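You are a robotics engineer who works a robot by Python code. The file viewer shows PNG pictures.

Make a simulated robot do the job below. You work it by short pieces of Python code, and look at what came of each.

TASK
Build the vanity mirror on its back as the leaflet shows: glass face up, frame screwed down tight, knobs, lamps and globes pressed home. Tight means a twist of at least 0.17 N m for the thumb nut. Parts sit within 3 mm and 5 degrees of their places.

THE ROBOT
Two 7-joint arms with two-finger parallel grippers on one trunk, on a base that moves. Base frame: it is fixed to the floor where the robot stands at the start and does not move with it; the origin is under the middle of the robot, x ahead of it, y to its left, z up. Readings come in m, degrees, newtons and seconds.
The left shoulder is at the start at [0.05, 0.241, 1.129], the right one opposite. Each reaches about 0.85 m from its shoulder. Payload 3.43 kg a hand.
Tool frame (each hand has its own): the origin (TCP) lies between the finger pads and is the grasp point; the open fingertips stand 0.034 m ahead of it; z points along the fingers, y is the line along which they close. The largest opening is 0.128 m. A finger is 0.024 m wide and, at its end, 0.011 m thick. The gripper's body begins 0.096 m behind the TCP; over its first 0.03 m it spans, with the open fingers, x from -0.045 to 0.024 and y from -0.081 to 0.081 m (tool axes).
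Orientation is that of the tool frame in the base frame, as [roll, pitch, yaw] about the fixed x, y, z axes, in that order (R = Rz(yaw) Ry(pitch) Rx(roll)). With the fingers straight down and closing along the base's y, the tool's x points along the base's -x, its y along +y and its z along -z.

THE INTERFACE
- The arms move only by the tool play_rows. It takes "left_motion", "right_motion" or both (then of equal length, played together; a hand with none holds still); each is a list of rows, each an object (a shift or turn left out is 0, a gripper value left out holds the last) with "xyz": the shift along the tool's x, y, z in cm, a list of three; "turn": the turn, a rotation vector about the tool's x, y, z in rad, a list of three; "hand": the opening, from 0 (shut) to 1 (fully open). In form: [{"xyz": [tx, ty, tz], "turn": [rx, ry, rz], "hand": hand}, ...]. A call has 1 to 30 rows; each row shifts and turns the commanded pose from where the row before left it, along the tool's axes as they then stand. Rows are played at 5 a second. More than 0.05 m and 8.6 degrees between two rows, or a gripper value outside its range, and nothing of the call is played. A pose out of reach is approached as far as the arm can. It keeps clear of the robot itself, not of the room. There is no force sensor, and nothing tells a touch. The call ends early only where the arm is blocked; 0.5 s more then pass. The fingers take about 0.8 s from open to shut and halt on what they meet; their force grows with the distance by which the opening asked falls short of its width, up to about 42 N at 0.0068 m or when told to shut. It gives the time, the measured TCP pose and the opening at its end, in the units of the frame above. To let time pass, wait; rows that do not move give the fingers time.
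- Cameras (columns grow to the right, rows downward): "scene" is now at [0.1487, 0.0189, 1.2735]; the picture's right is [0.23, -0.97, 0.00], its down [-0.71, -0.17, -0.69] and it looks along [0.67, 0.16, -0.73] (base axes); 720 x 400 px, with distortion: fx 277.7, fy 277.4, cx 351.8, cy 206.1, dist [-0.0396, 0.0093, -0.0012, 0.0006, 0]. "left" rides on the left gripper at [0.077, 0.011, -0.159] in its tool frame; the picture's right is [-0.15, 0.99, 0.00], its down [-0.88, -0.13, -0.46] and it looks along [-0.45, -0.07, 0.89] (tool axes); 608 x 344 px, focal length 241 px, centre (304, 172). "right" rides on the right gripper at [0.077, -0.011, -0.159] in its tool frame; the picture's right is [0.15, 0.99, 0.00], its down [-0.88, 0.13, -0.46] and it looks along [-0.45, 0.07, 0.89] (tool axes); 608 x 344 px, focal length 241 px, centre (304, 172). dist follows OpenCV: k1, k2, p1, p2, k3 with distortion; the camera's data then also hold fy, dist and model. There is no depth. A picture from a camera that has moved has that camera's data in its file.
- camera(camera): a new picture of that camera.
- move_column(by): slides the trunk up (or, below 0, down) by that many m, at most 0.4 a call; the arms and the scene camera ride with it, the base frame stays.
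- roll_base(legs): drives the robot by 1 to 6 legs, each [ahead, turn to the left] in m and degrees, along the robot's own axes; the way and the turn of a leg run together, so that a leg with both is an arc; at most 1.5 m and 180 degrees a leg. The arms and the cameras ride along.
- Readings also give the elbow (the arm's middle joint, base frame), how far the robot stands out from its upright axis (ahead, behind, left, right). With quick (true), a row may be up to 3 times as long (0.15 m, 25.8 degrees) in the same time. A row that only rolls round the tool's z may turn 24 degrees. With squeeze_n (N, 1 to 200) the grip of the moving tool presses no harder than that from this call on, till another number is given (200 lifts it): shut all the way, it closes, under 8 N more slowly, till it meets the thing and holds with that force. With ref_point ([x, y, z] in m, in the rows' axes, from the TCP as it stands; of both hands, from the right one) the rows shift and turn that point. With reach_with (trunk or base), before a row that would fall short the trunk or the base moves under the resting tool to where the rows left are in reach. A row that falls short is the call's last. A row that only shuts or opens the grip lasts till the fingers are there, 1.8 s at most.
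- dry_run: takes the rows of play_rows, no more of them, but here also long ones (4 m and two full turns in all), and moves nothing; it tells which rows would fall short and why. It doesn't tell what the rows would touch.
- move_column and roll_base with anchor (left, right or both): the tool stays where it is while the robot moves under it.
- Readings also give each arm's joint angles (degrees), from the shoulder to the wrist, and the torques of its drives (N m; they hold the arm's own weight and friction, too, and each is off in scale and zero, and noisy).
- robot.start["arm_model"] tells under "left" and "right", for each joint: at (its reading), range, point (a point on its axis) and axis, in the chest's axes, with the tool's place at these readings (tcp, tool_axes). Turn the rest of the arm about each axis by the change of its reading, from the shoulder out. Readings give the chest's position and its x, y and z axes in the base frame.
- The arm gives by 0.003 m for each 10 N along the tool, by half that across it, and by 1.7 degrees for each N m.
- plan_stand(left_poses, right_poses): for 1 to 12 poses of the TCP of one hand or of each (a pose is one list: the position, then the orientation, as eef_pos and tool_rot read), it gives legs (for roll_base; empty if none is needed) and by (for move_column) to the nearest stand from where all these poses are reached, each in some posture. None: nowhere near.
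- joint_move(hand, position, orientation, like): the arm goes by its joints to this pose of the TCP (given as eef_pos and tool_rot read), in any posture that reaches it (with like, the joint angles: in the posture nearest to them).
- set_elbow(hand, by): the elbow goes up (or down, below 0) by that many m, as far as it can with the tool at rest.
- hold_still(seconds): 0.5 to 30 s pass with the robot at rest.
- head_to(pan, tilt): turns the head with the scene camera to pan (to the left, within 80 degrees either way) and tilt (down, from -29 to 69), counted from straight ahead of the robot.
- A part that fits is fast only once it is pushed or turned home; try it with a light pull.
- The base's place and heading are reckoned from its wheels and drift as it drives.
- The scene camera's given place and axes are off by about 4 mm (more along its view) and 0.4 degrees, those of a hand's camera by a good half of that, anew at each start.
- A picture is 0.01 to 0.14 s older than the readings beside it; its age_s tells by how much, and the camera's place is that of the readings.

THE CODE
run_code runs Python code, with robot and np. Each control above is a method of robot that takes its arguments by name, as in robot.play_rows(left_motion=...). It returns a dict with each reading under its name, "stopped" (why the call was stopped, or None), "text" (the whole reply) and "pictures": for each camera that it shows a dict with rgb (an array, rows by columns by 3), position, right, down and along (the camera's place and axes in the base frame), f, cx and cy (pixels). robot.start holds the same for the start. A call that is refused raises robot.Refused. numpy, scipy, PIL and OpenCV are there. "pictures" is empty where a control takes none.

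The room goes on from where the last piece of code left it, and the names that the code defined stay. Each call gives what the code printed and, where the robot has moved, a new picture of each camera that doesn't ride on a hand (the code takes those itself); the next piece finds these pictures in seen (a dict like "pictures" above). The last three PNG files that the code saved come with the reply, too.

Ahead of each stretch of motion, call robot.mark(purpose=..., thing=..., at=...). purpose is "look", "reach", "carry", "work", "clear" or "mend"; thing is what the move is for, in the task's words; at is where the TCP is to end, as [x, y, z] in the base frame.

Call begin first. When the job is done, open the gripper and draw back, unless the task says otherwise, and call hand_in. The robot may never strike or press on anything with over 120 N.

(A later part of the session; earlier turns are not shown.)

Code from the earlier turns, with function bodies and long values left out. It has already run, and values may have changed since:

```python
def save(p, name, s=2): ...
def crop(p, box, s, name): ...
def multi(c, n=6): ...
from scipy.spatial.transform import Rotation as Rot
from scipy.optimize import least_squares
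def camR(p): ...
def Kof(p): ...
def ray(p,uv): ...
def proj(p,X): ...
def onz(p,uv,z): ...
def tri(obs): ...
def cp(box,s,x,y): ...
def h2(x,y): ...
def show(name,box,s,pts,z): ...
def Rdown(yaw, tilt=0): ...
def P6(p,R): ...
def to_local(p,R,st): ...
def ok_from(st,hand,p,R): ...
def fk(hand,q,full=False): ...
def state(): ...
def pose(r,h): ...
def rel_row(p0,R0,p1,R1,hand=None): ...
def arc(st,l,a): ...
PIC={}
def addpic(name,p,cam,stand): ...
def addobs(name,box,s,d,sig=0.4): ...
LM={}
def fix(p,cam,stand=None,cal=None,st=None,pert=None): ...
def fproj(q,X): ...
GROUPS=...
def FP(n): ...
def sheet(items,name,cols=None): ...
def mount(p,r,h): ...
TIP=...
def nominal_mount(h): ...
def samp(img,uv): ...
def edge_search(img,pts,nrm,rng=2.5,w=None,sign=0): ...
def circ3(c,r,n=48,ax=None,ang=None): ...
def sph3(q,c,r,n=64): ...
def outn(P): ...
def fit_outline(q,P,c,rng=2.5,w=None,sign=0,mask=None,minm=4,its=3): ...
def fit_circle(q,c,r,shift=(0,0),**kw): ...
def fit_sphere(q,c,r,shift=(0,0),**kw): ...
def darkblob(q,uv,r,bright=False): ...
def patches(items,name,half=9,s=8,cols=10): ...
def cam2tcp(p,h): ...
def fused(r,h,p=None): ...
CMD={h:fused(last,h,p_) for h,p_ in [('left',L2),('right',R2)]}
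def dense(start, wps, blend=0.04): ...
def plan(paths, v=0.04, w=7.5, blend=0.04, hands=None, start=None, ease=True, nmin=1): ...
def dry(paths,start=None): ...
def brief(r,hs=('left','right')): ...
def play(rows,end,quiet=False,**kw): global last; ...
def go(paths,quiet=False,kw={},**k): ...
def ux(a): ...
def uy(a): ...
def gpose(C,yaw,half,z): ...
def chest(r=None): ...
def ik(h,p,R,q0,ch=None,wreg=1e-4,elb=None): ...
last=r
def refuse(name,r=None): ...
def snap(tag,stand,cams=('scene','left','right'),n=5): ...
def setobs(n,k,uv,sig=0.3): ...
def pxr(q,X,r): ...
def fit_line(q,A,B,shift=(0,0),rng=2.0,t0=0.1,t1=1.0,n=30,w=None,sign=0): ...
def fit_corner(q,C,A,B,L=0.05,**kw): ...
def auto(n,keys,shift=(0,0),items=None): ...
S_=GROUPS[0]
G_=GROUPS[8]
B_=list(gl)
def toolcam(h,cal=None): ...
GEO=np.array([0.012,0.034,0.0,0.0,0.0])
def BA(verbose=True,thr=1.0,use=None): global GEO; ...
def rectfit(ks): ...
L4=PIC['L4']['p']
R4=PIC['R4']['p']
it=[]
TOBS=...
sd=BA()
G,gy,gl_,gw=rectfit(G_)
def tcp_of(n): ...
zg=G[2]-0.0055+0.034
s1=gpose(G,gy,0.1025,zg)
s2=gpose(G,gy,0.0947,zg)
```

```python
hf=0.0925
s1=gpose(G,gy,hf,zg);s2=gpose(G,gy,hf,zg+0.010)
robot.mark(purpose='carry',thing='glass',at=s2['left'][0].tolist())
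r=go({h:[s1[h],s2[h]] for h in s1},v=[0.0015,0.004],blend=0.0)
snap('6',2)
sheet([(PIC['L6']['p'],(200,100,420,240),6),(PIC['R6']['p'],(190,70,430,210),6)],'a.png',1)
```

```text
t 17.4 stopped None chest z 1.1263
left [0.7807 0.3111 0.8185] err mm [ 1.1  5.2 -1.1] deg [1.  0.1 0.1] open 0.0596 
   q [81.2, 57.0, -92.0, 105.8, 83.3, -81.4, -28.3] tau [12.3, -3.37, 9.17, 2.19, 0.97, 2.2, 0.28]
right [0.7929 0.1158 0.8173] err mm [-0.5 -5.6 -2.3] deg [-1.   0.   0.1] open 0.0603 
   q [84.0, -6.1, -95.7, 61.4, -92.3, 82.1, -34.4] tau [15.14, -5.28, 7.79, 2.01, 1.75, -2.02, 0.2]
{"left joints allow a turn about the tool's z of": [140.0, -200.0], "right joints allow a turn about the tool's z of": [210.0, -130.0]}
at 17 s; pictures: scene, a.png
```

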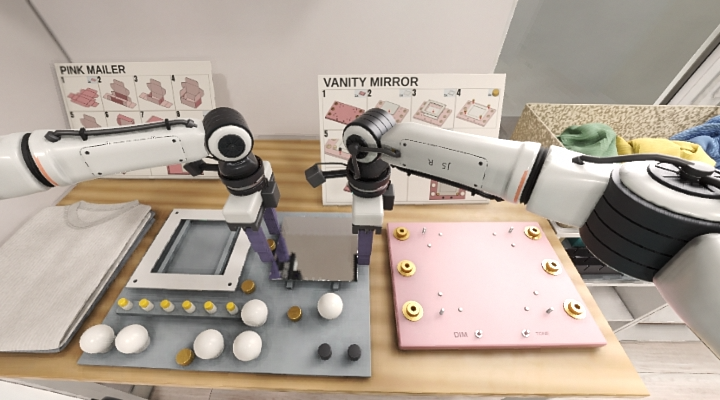

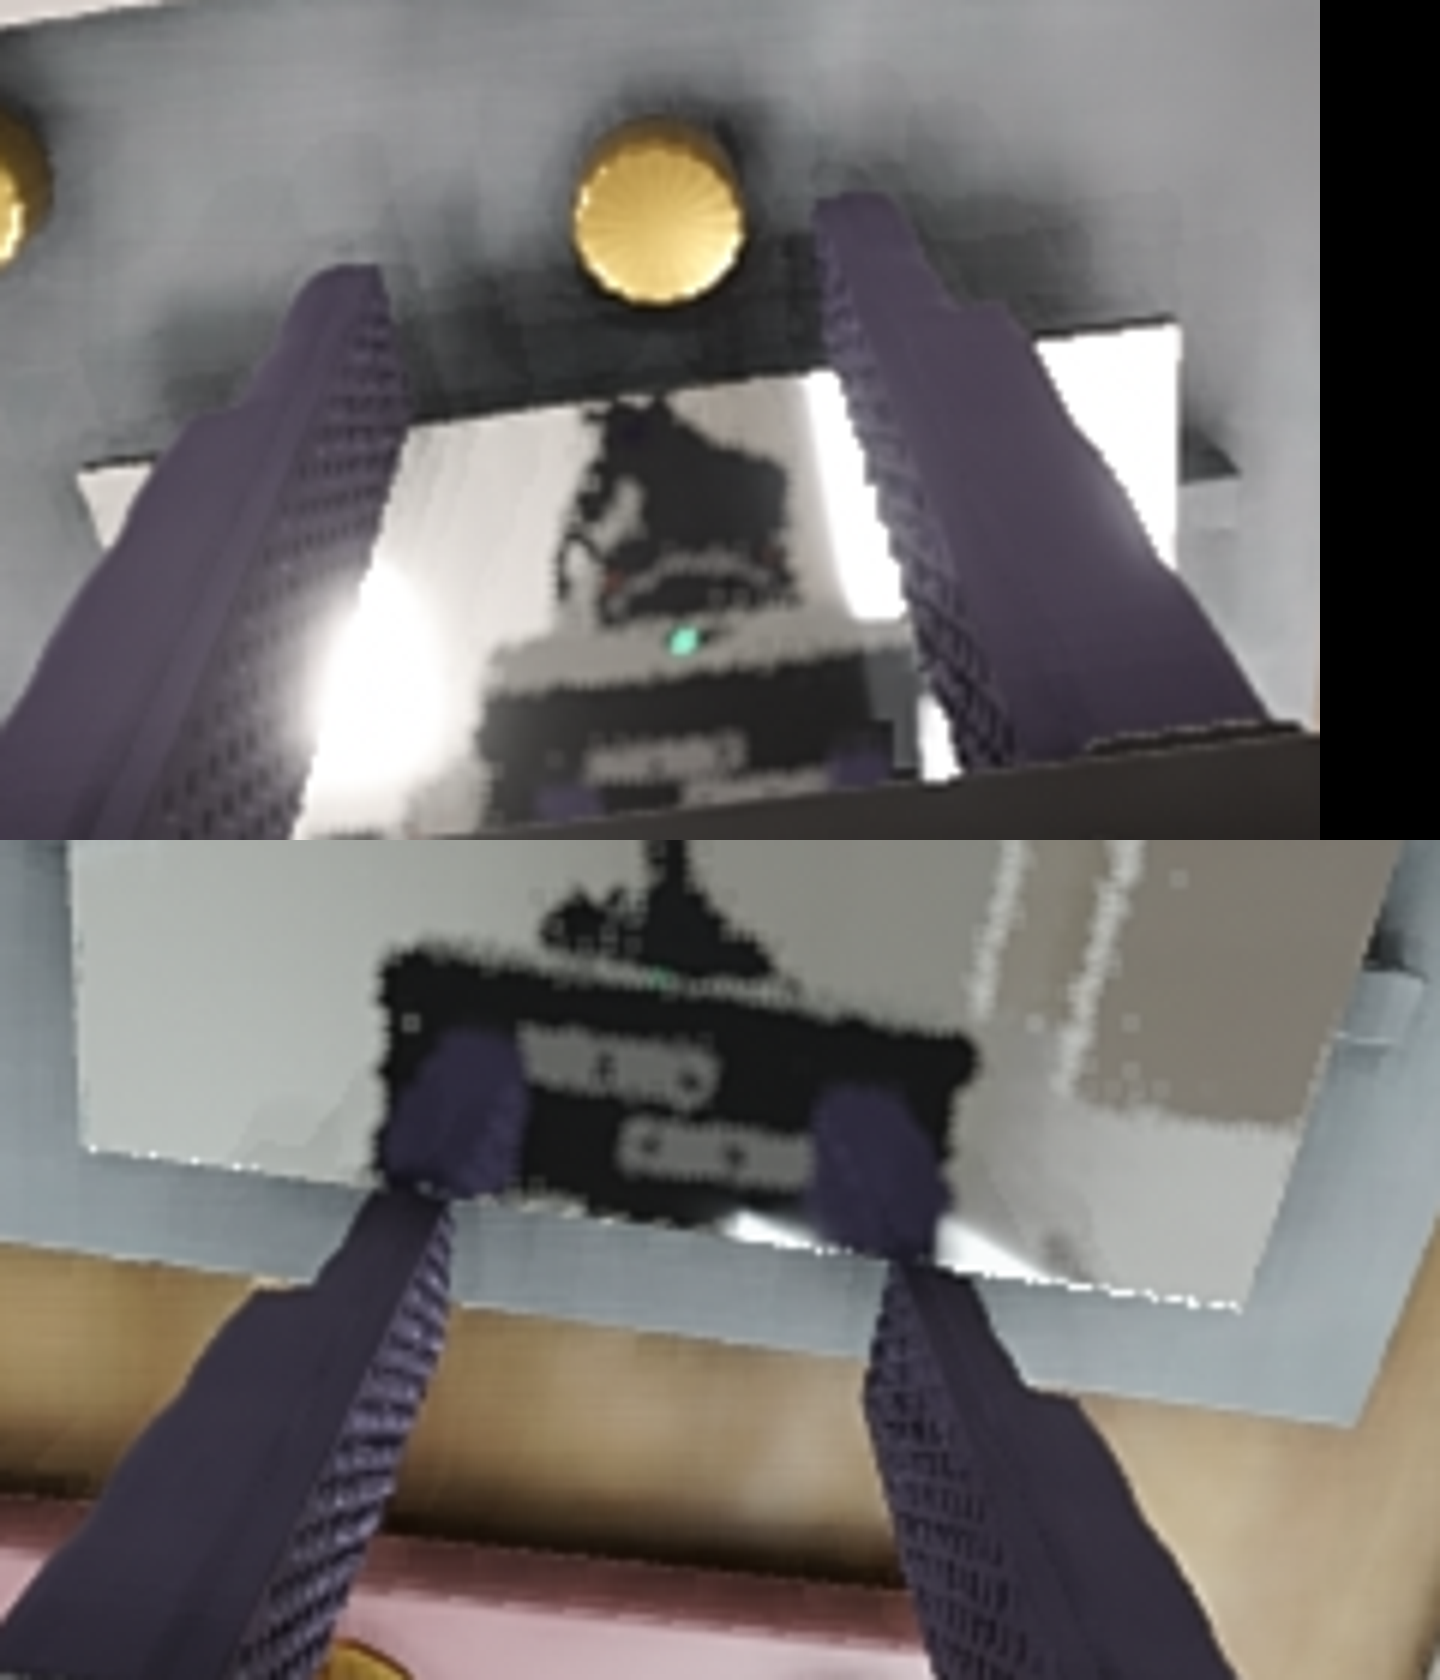

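```python
PC,py,_,_=rectfit(['sLn','sRn','sRf','sLf'])
hf=0.0918
way=[gpose(G,gy,hf,0.847),gpose(PC,py,hf,0.847),gpose(PC,py,hf,0.832)]
print(dry({h:[s[h] for s in way] for h in CMD}))
robot.mark(purpose='carry',thing='glass',at=way[-1]['left'][0].tolist())
r=go({h:[s[h] for s in way] for h in CMD},v=[0.008,0.015,0.008],blend=0.015)
snap('7',2)
save(PIC['L7']['p'],'b.png',2);save(PIC['R7']['p'],'c.png',2)
```

```text
every row is in reach
t 23.5 stopped None chest z 1.1312
left [ 0.7642 -0.0195  0.8318] err mm [ 4.   6.4 -0.2] deg [ 1.6 -0.3 -0.4] open 0.0596 
   q [81.9, 0.5, -90.6, 71.8, 82.2, -86.4, -5.3] tau [13.16, -6.08, 9.19, 1.89, 0.6, 3.65, 0.45]
right [ 0.7775 -0.2168  0.8312] err mm [-0.4 -8.1 -0.8] deg [-1.4 -0.   0.5] open 0.0605 
   q [85.3, 43.8, -94.8, 87.2, -92.4, 81.7, -60.2] tau [13.31, -6.35, 8.33, 3.69, 3.53, -2.16, 0.63]
{"left joints allow a turn about the tool's z of": [160.0, -180.0], "right joints allow a turn about the tool's z of": [230.0, -110.0]}
at 23 s; pictures: scene, b.png, c.png
```

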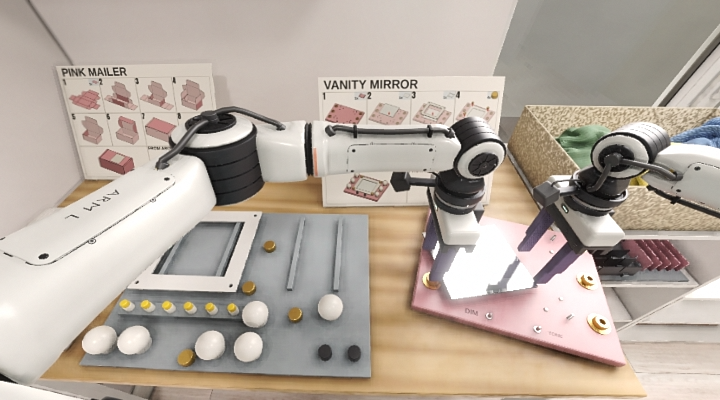

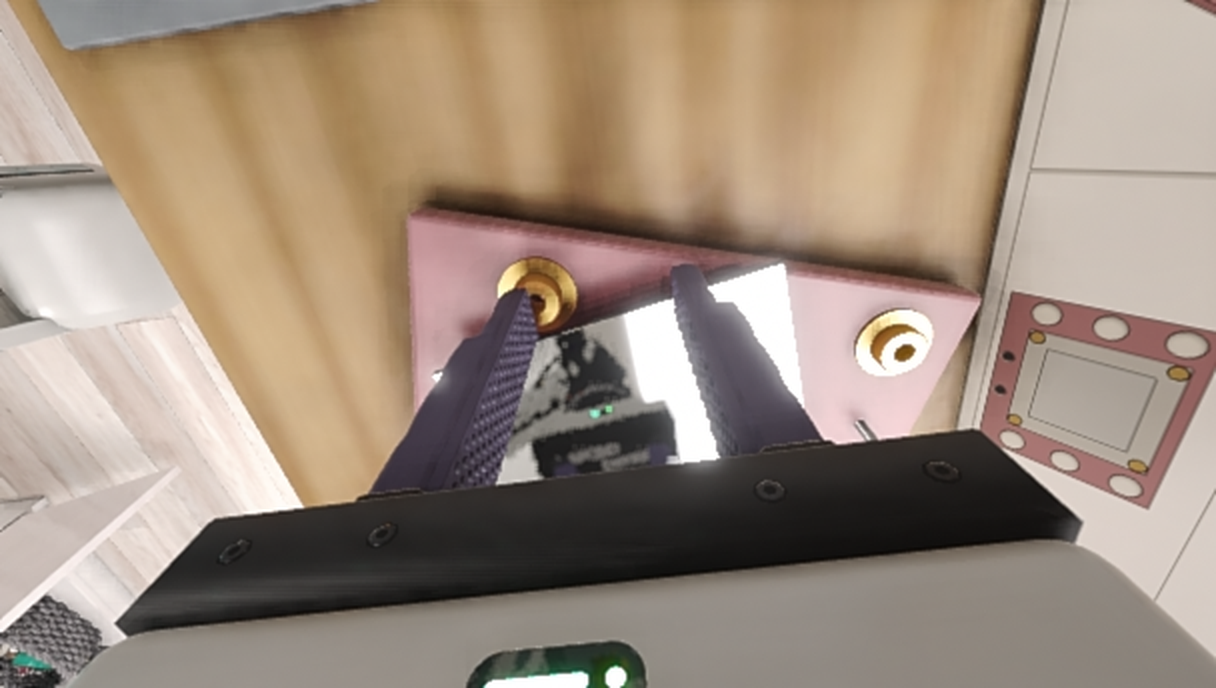

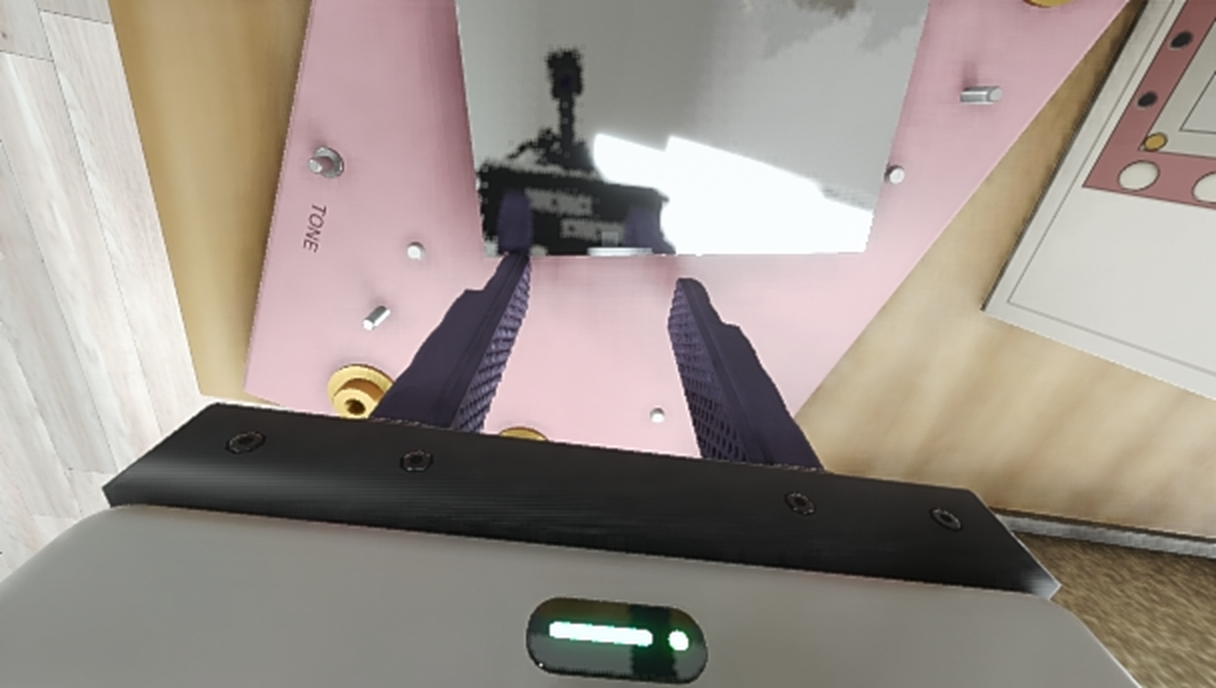

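```python
S7=PIC['S7']['p'];L7=PIC['L7']['p'];R7=PIC['R7']['p']
crop(S7,(400,190,640,375),6,'a.png');crop(L7,(190,85,500,250),5,'b.png');crop(R7,(115,0,545,230),3,'c.png')
```

```text
at 23 s; pictures: a.png, b.png, c.png
```

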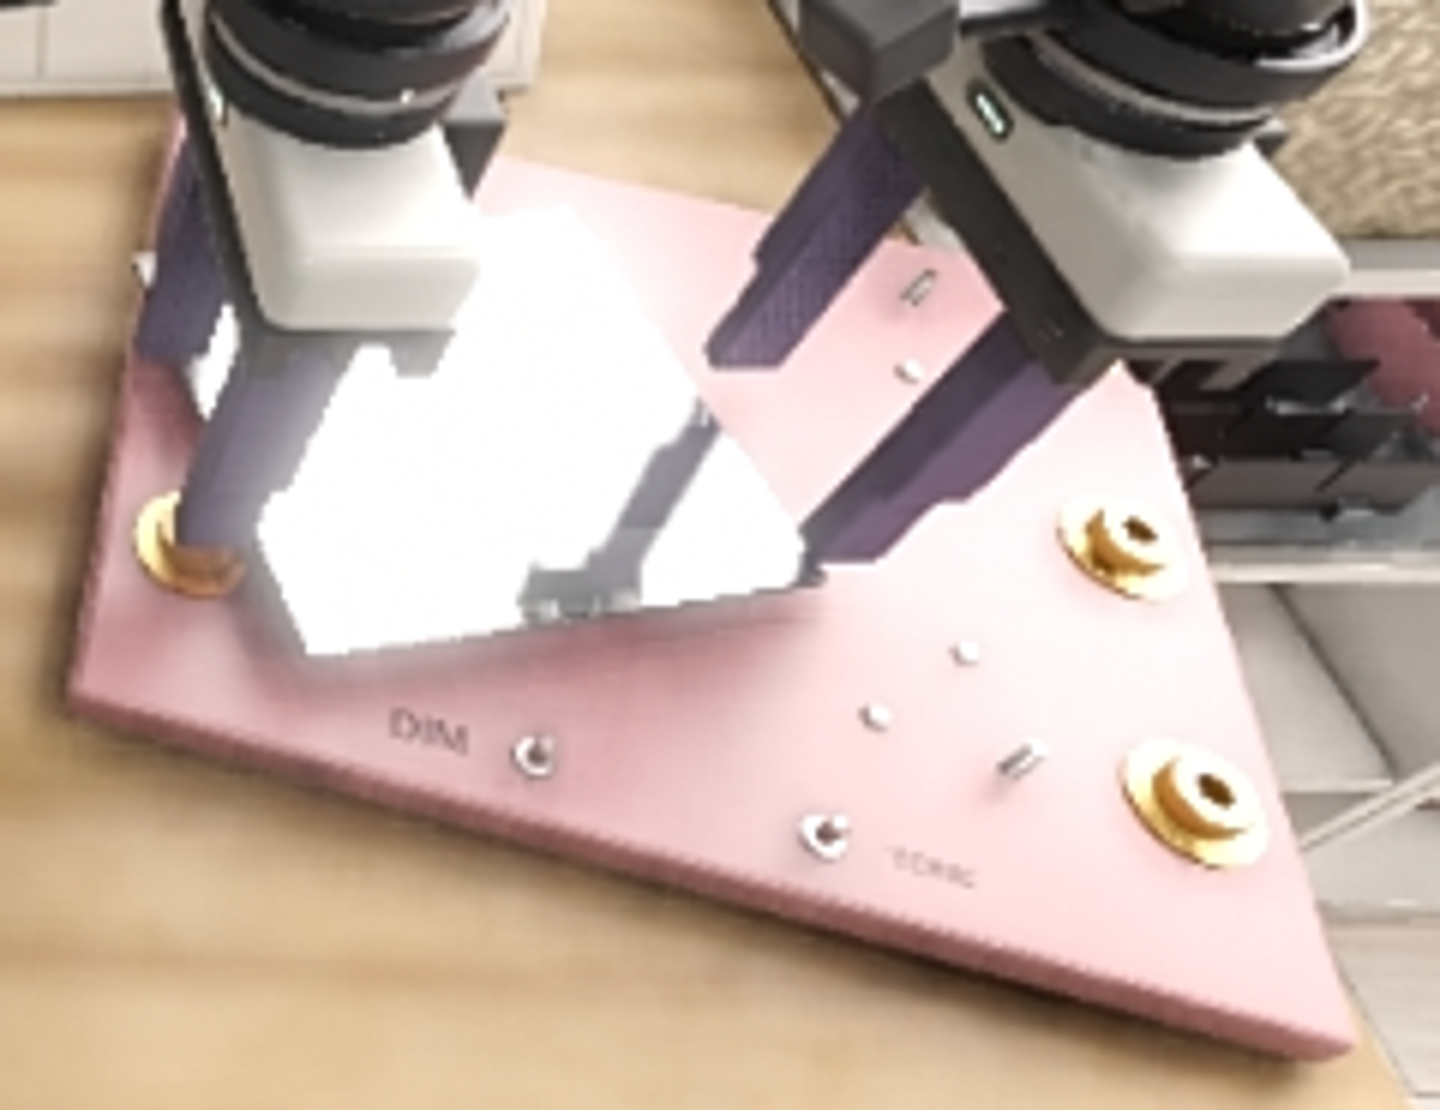

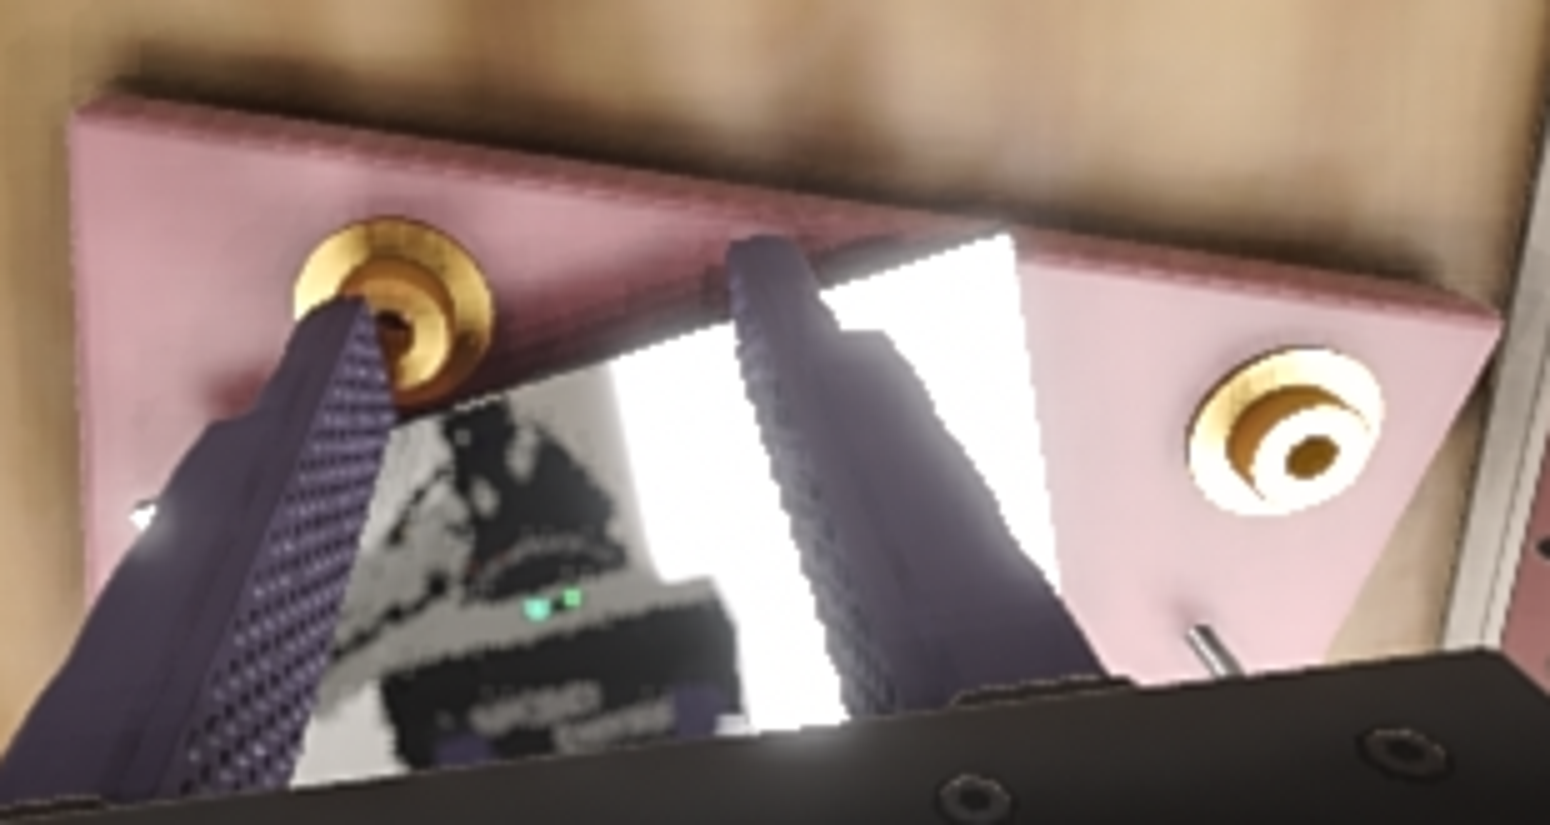

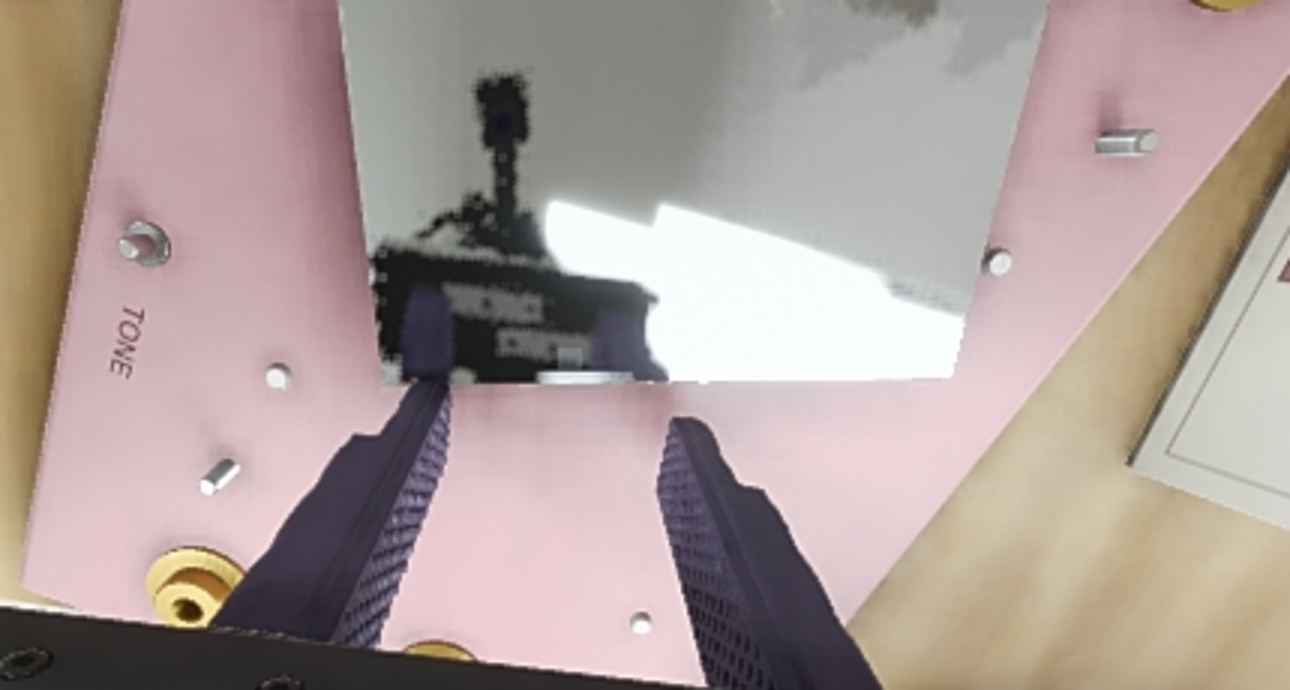

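```python
def Rz(a): return Rot.from_euler('z',a,degrees=True)
PL={k:Rz(-py).apply(LM[k]-[PC[0],PC[1],0]) for k in GROUPS[0]+GROUPS[1]+GROUPS[2]}
for k in PL: print(k,(PL[k]*1e3).round(1),end='; ')
PC0,py0=PC.copy(),py
it=[];auto('S7',['hLn','hRn','hRf','fRn','fRf','iRn','iRf','mRn','mRf','mLn']+B_);auto('L7',['mRn'])
sd=BA(False)
def ob(n,box,s,d): return [(FP(n),k,cp(box,s,*v)) for k,v in d.items()]
po=ob('S7',(400,190),6,dict(sRn=(1213,790),sRm=(1137,530),pFR=(876,714),pRn=(967,651),pRf=(909,369),tRn=(1036,750),tRf=(928,278)))+ob('L7',(190,85),5,dict(sLf=(1313,456),sLn=(392,333)))+ob('R7',(115,0),3,dict(sRn=(187,609),pFR=(277,377),pBL=(1000,262),tLf=(1146,142),tRn=(207,487),pRf=(640,624)))
def platefit(po,x0):
    f=lambda x:np.concatenate([fproj(q,Rz(x[2]).apply(PL[k])+[x[0],x[1],x[3]])[0]-uv for q,k,uv in po]+[[x[3]*500]])
    s=least_squares(f,np.r_[x0,0],x_scale=[1e-3,1e-3,.3,1e-3],loss='soft_l1');return s.x,s.fun[:-1].reshape(-1,2)
x,e=platefit(po,[0.78,-0.15,-10]);print('\nplate',x,e.round(1).tolist());PX=x
GL={'gLn':[-.0798,.0847,0],'gRn':[-.0798,-.0847,0],'gRf':[.0798,-.0847,0],'gLf':[.0798,.0847,0]}
go_=ob('S7',(400,190),6,dict(gLn=(306,656),gRn=(826,580),gRf=(565,203),gLf=(133,255)))+ob('L7',(190,85),5,dict(gLf=(1010,231),gLn=(132,517)))+ob('R7',(115,0),3,dict(gRn=(384,385),gRf=(953,378)))
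def rigidfit(obs,M,x0):
    f=lambda x:np.concatenate([fproj(q,Rot.from_euler('xyz',x[3:],degrees=True).apply(M[k])+x[:3])[0]-uv for q,k,uv in obs])
    s=least_squares(f,x0,x_scale=[1e-3]*3+[.3]*3,loss='soft_l1');return s.x,s.fun.reshape(-1,2)
x,e=rigidfit(go_,GL,[0.79,-0.12,0.8,0,0,12]);print('glass',x,e.round(1).tolist());GX=x
RGl=Rot.from_euler('xyz',x[3:],degrees=True)
for k in GL: print(k,RGl.apply(GL[k])+x[:3])
for k in PL: 
    W=Rz(PX[2]).apply(PL[k])+[PX[0],PX[1],0];print(k,W,'in glass',(RGl.inv().apply(W-GX[:3])*1e3).round(1))
for n,h in [('L7','left'),('R7','right')]:
    T,R=tcp_of(n)
    for sy in (-1,1):
        W=T+R.apply([-0.012 if h=='left' else 0.012,sy*0.031,0.034]);print(h,sy,W,'in glass',(RGl.inv().apply(W-GX[:3])*1e3).round(1))
```

```text
sLn [-86.9 145.8 791.4]; sLm [ -0.1 145.8 791.5]; sLf [ 86.8 145.8 791.5]; sRn [ -86.9 -145.8  791.4]; sRm [  -0.  -145.8  791.4]; sRf [  87.  -145.9  791.4]; pFL [-84.8  59.8 782.7]; pFR [-84.7 -59.7 782.7]; pLn [-55.   90.1 782.7]; pLf [ 54.6  90.  782.7]; pRn [-54.8 -89.7 782.7]; pRf [ 54.7 -89.4 782.7]; pBL [ 84.9  60.1 782.7]; pBR [ 85.5 -59.8 782.7]; tLn [-90.8  96.  794.3]; tLf [ 90.8  95.7 794.4]; tRn [-91.  -95.6 794.4]; tRf [ 92.4 -96.6 794.4]; 
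plate [  0.789   -0.1821 -12.007    0.0004] [[0.6, 0.5], [0.9, 0.6], [0.5, 0.3], [0.5, 0.3], [0.6, 0.4], [-0.1, 0.6], [0.9, -0.6], [-0.5, 0.2], [-1.1, 0.0], [0.5, -0.3], [0.4, -0.5], [0.7, 0.2], [0.4, 0.2], [0.9, -1.5], [0.8, 0.1]]
glass [ 0.7849 -0.1098  0.7985  1.4482  3.964  14.0022] [[0.9, -0.1], [0.8, -0.1], [0.6, 1.0], [0.4, 0.1], [0.3, -0.1], [-0.5, -0.6], [0.4, -0.1], [0.1, -0.0]]
gLn [ 0.6873 -0.0468  0.8062]
gRn [ 0.728  -0.2112  0.8019]
gRf [ 0.8825 -0.1727  0.7909]
gLf [ 0.8418 -0.0083  0.7952]
sLn [ 0.7344 -0.0214  0.7914] in glass [-27.1  97.7 -11.5]
sLm [ 0.8193 -0.0394  0.7915] in glass [50.7 59.8 -5.1]
sLf [ 0.9043 -0.0575  0.7915] in glass [128.7  21.8   1.3]
sRn [ 0.6737 -0.3066  0.7914] in glass [-154.7 -164.5  -13.7]
sRm [ 0.7587 -0.3247  0.7914] in glass [ -76.8 -202.5   -7.3]
sRf [ 0.8438 -0.3428  0.7914] in glass [   1.2 -240.5   -0.9]
pFL [ 0.7185 -0.1059  0.7827] in glass [-62.2  19.3 -20.7]
pFR [ 0.6938 -0.2228  0.7827] in glass [-114.4  -88.2  -21.5]
pLn [ 0.754  -0.0825  0.7827] in glass [-22.3  33.4 -18.3]
pLf [ 0.8611 -0.1054  0.7827] in glass [ 75.9 -14.5 -10.2]
pRn [ 0.7168 -0.2585  0.7827] in glass [-100.8 -128.4  -19.6]
pRf [ 0.8239 -0.281   0.7827] in glass [  -2.5 -175.9  -11.6]
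pBL [ 0.8846 -0.1409  0.7827] in glass [ 90.  -54.6  -8.2]
pBR [ 0.8602 -0.2584  0.7827] in glass [  38.1 -162.7   -9.1]
tLn [ 0.7202 -0.0693  0.7943] in glass [-52.6  54.7  -9.2]
tLf [ 0.8977 -0.1073  0.7944] in glass [110.1 -24.9   4.1]
tRn [ 0.6802 -0.2567  0.7944] in glass [-136.6 -117.5  -10.7]
tRf [ 0.8593 -0.2958  0.7944] in glass [  27.4 -198.5    2.7]
left -1 [ 0.7345 -0.035   0.7981] in glass [-30.7  84.7  -4.7]
left 1 [ 0.7963 -0.0295  0.7986] in glass [30.4 75.2  0.2]
right -1 [ 0.7451 -0.2073  0.7975] in glass [-62.  -85.1  -3.2]
right 1 [ 0.8068 -0.2008  0.7974] in glass [ -0.7 -93.6   1.1]
at 23 s; pictures: none, as the robot has not moved
```

```python
def about(c,pt,D):
    P,R=c;Rn=D*R;return (P+R.apply(pt)-Rn.apply(pt),Rn)
def Rax(ax,a): return Rot.from_rotvec(np.array(ax)*np.radians(a))
TL,RL=tcp_of('L7');TR,RR=tcp_of('R7')
ptL=np.array([-0.012,-0.031,0.0313])
finL=RGl*Rax([0,1,0],0.7)*Rdown(-90,2)
Df=finL*RL.inv();print(np.degrees(Df.as_rotvec()))
D0=Rz(3)*Rax(uy(10),-0.7);D1=Rz(12.5)*Rax(uy(10),-0.5);D2=Rz(3.5)*Df;D3=Rz(0.3)*Df
way=[about(CMD['left'],ptL,D) for D in (D0,D1,D2,D3)]
for D in (D0,D1,D2,D3):
    T,R=about((TL,RL),ptL,D);print([(RGl.inv().apply(T+R.apply([-0.012,y,0.034])-GX[:3])*1e3).round(1) for y in (-0.038,-0.031,0.031,0.041)])
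robot.mark(purpose='mend',thing='glass',at=way[-1][0].tolist())
r=go({'left':way},v=0.002,w=1.5,blend=0)
snap('8',2)
crop(PIC['L8']['p'],(190,85,500,250),5,'b.png');crop(PIC['R8']['p'],(115,0,545,230),3,'c.png');crop(PIC['S8']['p'],(400,190,640,375),6,'a.png')
brief(last)
```

```text
[-0.9548  5.0121  8.9414]
[array([-37.6,  85.4,  -5.4]), array([-30.6,  84.7,  -4.7]), array([30.8, 78.4,  0.9]), array([40.7, 77.4,  1.8])]
[array([-37.6,  84.2,  -5.3]), array([-30.6,  84.7,  -4.7]), array([31. , 88.7,  0.5]), array([41. , 89.3,  1.3])]
[array([-37.9,  84.2,  -4.6]), array([-30.9,  84.7,  -4.7]), array([31. , 88.4, -5.6]), array([41. , 89. , -5.7])]
[array([-37.9,  84.6,  -4.6]), array([-30.9,  84.7,  -4.7]), array([31.1, 85. , -5.5]), array([41.1, 85. , -5.6])]
t 27.0 stopped None chest z 1.1281
left [ 0.7631 -0.0133  0.8282] err mm [ 3.3  7.4 -0.9] deg [ 1.6 -0.1 -0.3] open 0.0593 
   q [81.1, 1.6, -89.3, 69.2, 86.1, -86.7, 0.1] tau [14.21, -6.92, 10.15, 1.47, 0.81, 3.58, 0.36]
{"left joints allow a turn about the tool's z of": [170.0, -170.0]}
t 27.0 stopped None chest z 1.1281
left [ 0.7631 -0.0133  0.8282] err mm [ 3.3  7.4 -0.9] deg [ 1.6 -0.1 -0.3] open 0.0593 
   q [81.1, 1.6, -89.3, 69.2, 86.1, -86.7, 0.1] tau [14.21, -6.92, 10.15, 1.47, 0.81, 3.58, 0.36]
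right [ 0.7754 -0.2159  0.8304] err mm [-2.5 -7.2 -1.6] deg [-1.4 -0.1  0.5] open 0.0605 
   q [85.5, 43.8, -94.7, 87.4, -92.3, 81.9, -60.1] tau [13.52, -5.71, 8.3, 3.28, 3.57, -2.0, 0.6]
{"left joints allow a turn about the tool's z of": [170.0, -170.0]}
at 27 s; pictures: scene, b.png, c.png, a.png
```

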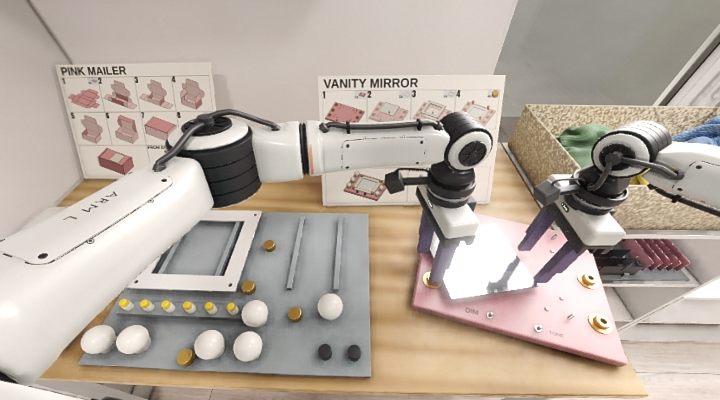

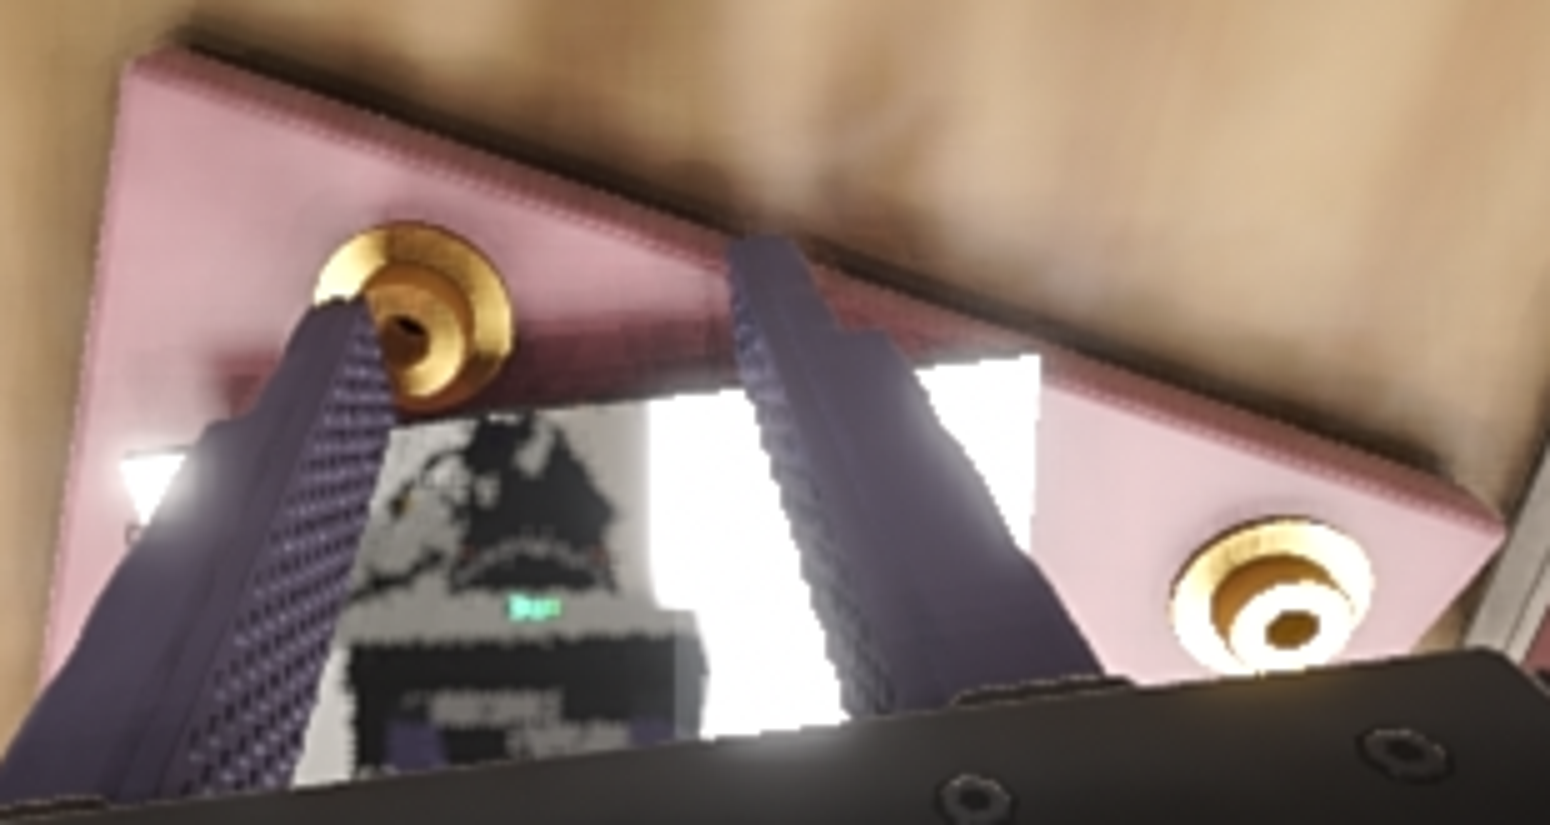

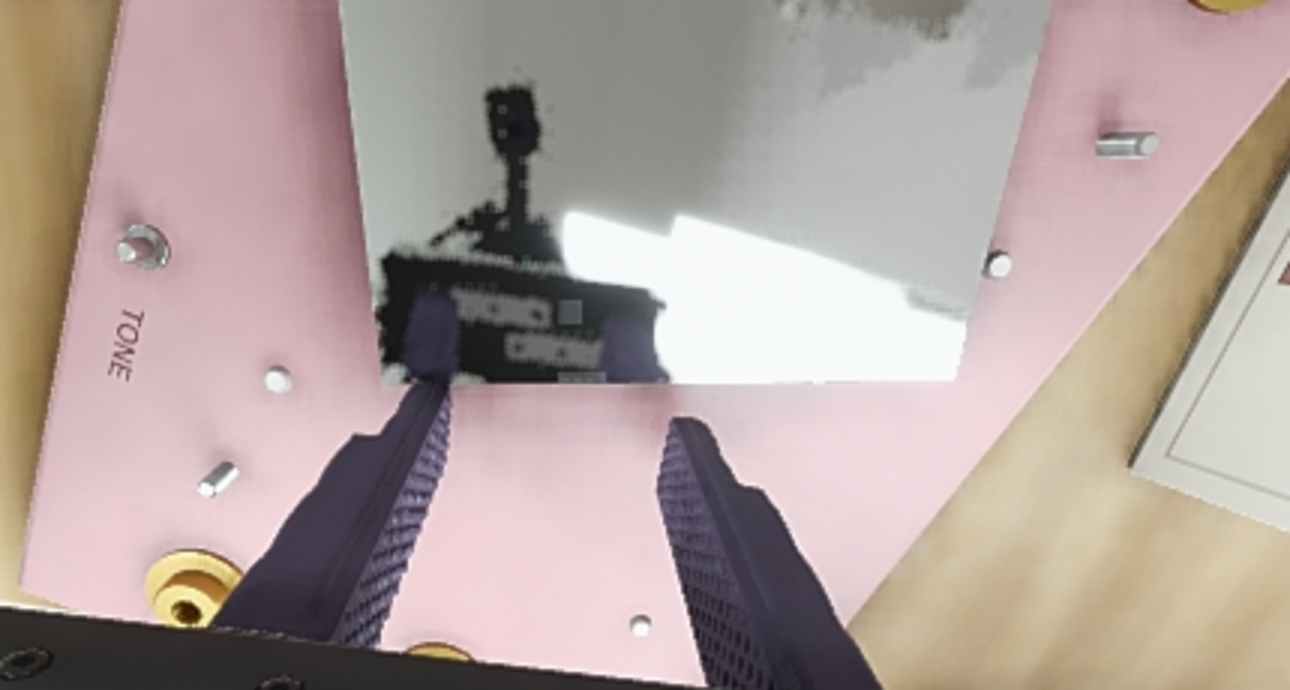

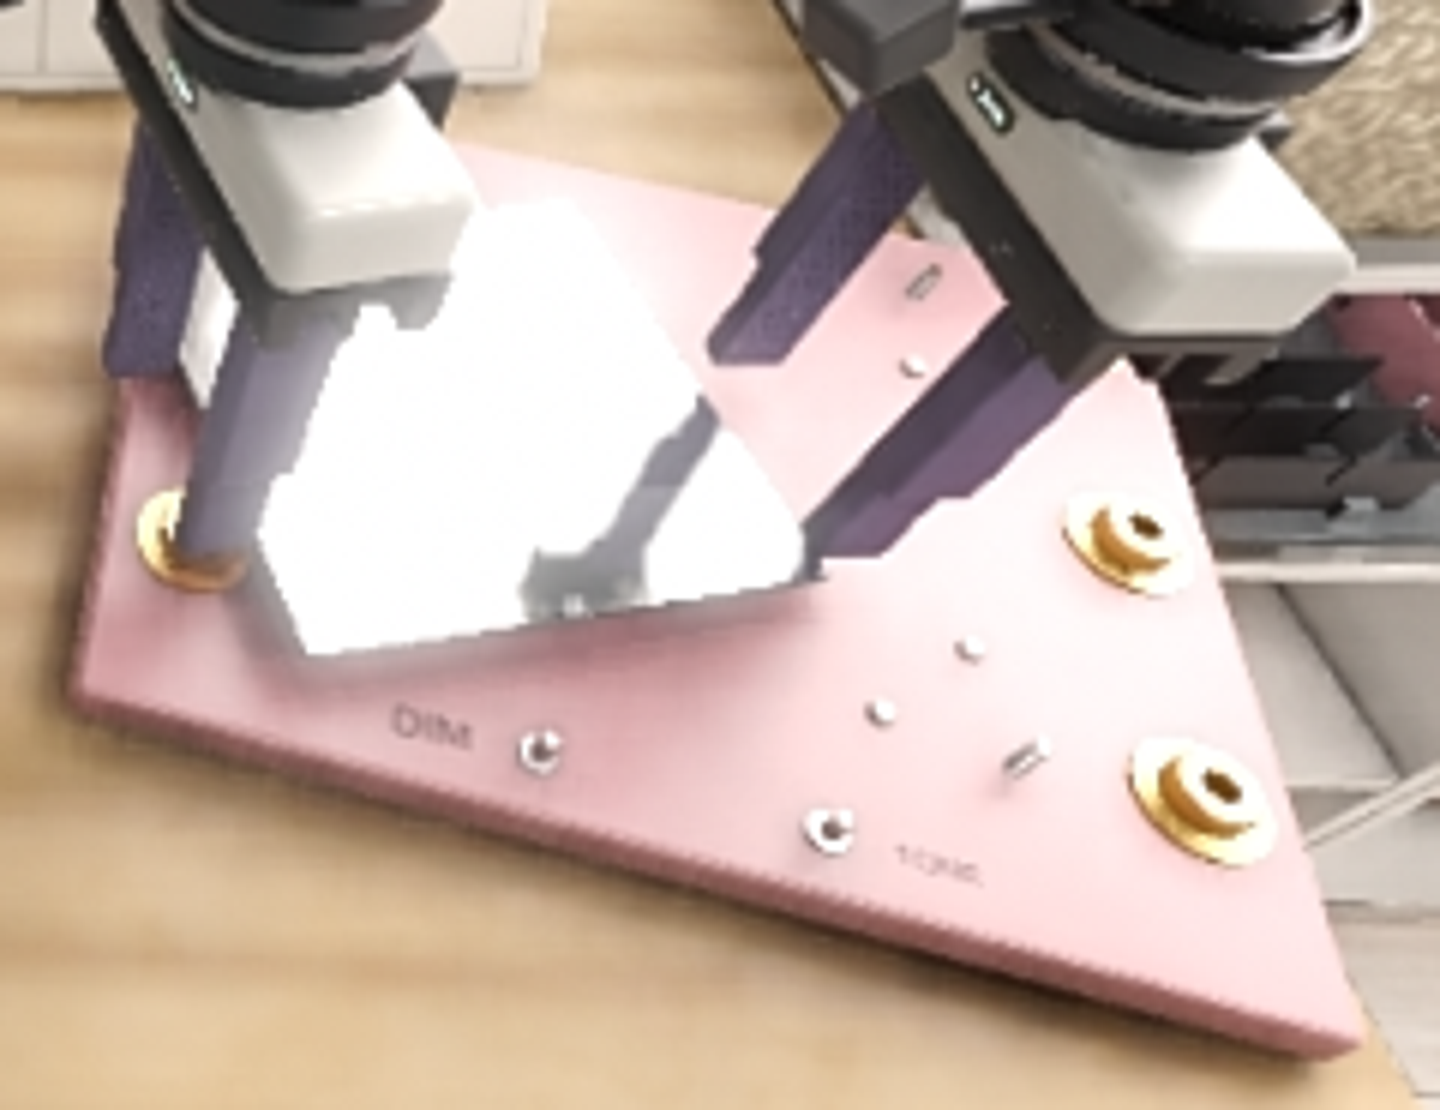

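```python
TR,RR=tcp_of('R8')
ptN=np.array([0.012,-0.036,0.032]);ptF=np.array([0.012,0.036,0.031])
finR=RGl*Rax([0,1,0],1.6)*Rdown(-90,-2)
Df=finR*RR.inv();print(np.degrees(Df.as_rotvec()))
D1=Rz(-4)*Df;D2=Rz(-0.8)*Df
w1=about(CMD['right'],ptN,D1);w2=about(CMD['right'],ptN,D2);w3=about(w2,ptF,Rz(4.6)*Rax(ux(14),0.6))
e_,n_=ux(14),uy(14)
w3=(w3[0]-0.0015*e_+0.003*np.array([0.05,1,0]),w3[1])
l3=about(CMD['left'],np.array([-0.012,0,0.031]),Rax(ux(14),-0.6));l3=(l3[0]+0.0015*e_-0.003*np.array([0.2,0.98,0]),l3[1])
for D in (D1,D2):
    T,R=about((TR,RR),ptN,D);print([(RGl.inv().apply(T+R.apply([0.012,y,0.034])-GX[:3])*1e3).round(1) for y in (-0.038,-0.031,0.031,0.041)])
robot.mark(purpose='mend',thing='glass',at=w3[0].tolist())
r=go({'right':[w1,w2,w3],'left':[CMD['left'],CMD['left'],l3]},v=0.002,w=1.2,blend=0)
snap('9',2)
crop(PIC['L9']['p'],(190,85,500,250),5,'b.png');crop(PIC['R9']['p'],(115,0,545,230),3,'c.png');crop(PIC['S9']['p'],(400,190,640,375),6,'a.png')
```

```text
[1.8446 5.9282 7.886 ]
[array([-69.9, -83.2,  -4.3]), array([-62.9, -83.7,  -4.5]), array([ -1.1, -88. ,  -6.1]), array([  8.9, -88.7,  -6.4])]
[array([-69.9, -83.4,  -4.3]), array([-62.9, -83.5,  -4.5]), array([ -1. , -84.3,  -6.2]), array([  9. , -84.5,  -6.5])]
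t 30.0 stopped None chest z 1.1281
right [ 0.7839 -0.2134  0.8283] err mm [ 1.4 -8.7  0.7] deg [-1.7 -0.3 -1.4] open 0.0605 
   q [84.7, 38.7, -93.9, 77.2, -87.4, 86.6, -75.3] tau [13.81, -6.69, 7.64, 4.89, 4.54, -0.78, -0.36]
left [ 0.7625 -0.016   0.8272] err mm [ 1.9  6.9 -1.8] deg [1.8 0.3 0.1] open 0.0597 
   q [80.8, 1.6, -89.1, 69.4, 86.1, -86.4, 0.5] tau [15.73, -6.38, 9.85, 0.72, -0.05, 4.1, 0.07]
{"left joints allow a turn about the tool's z of": [170.0, -170.0], "right joints allow a turn about the tool's z of": [250.0, -90.0]}
at 30 s; pictures: scene, b.png, c.png, a.png
```

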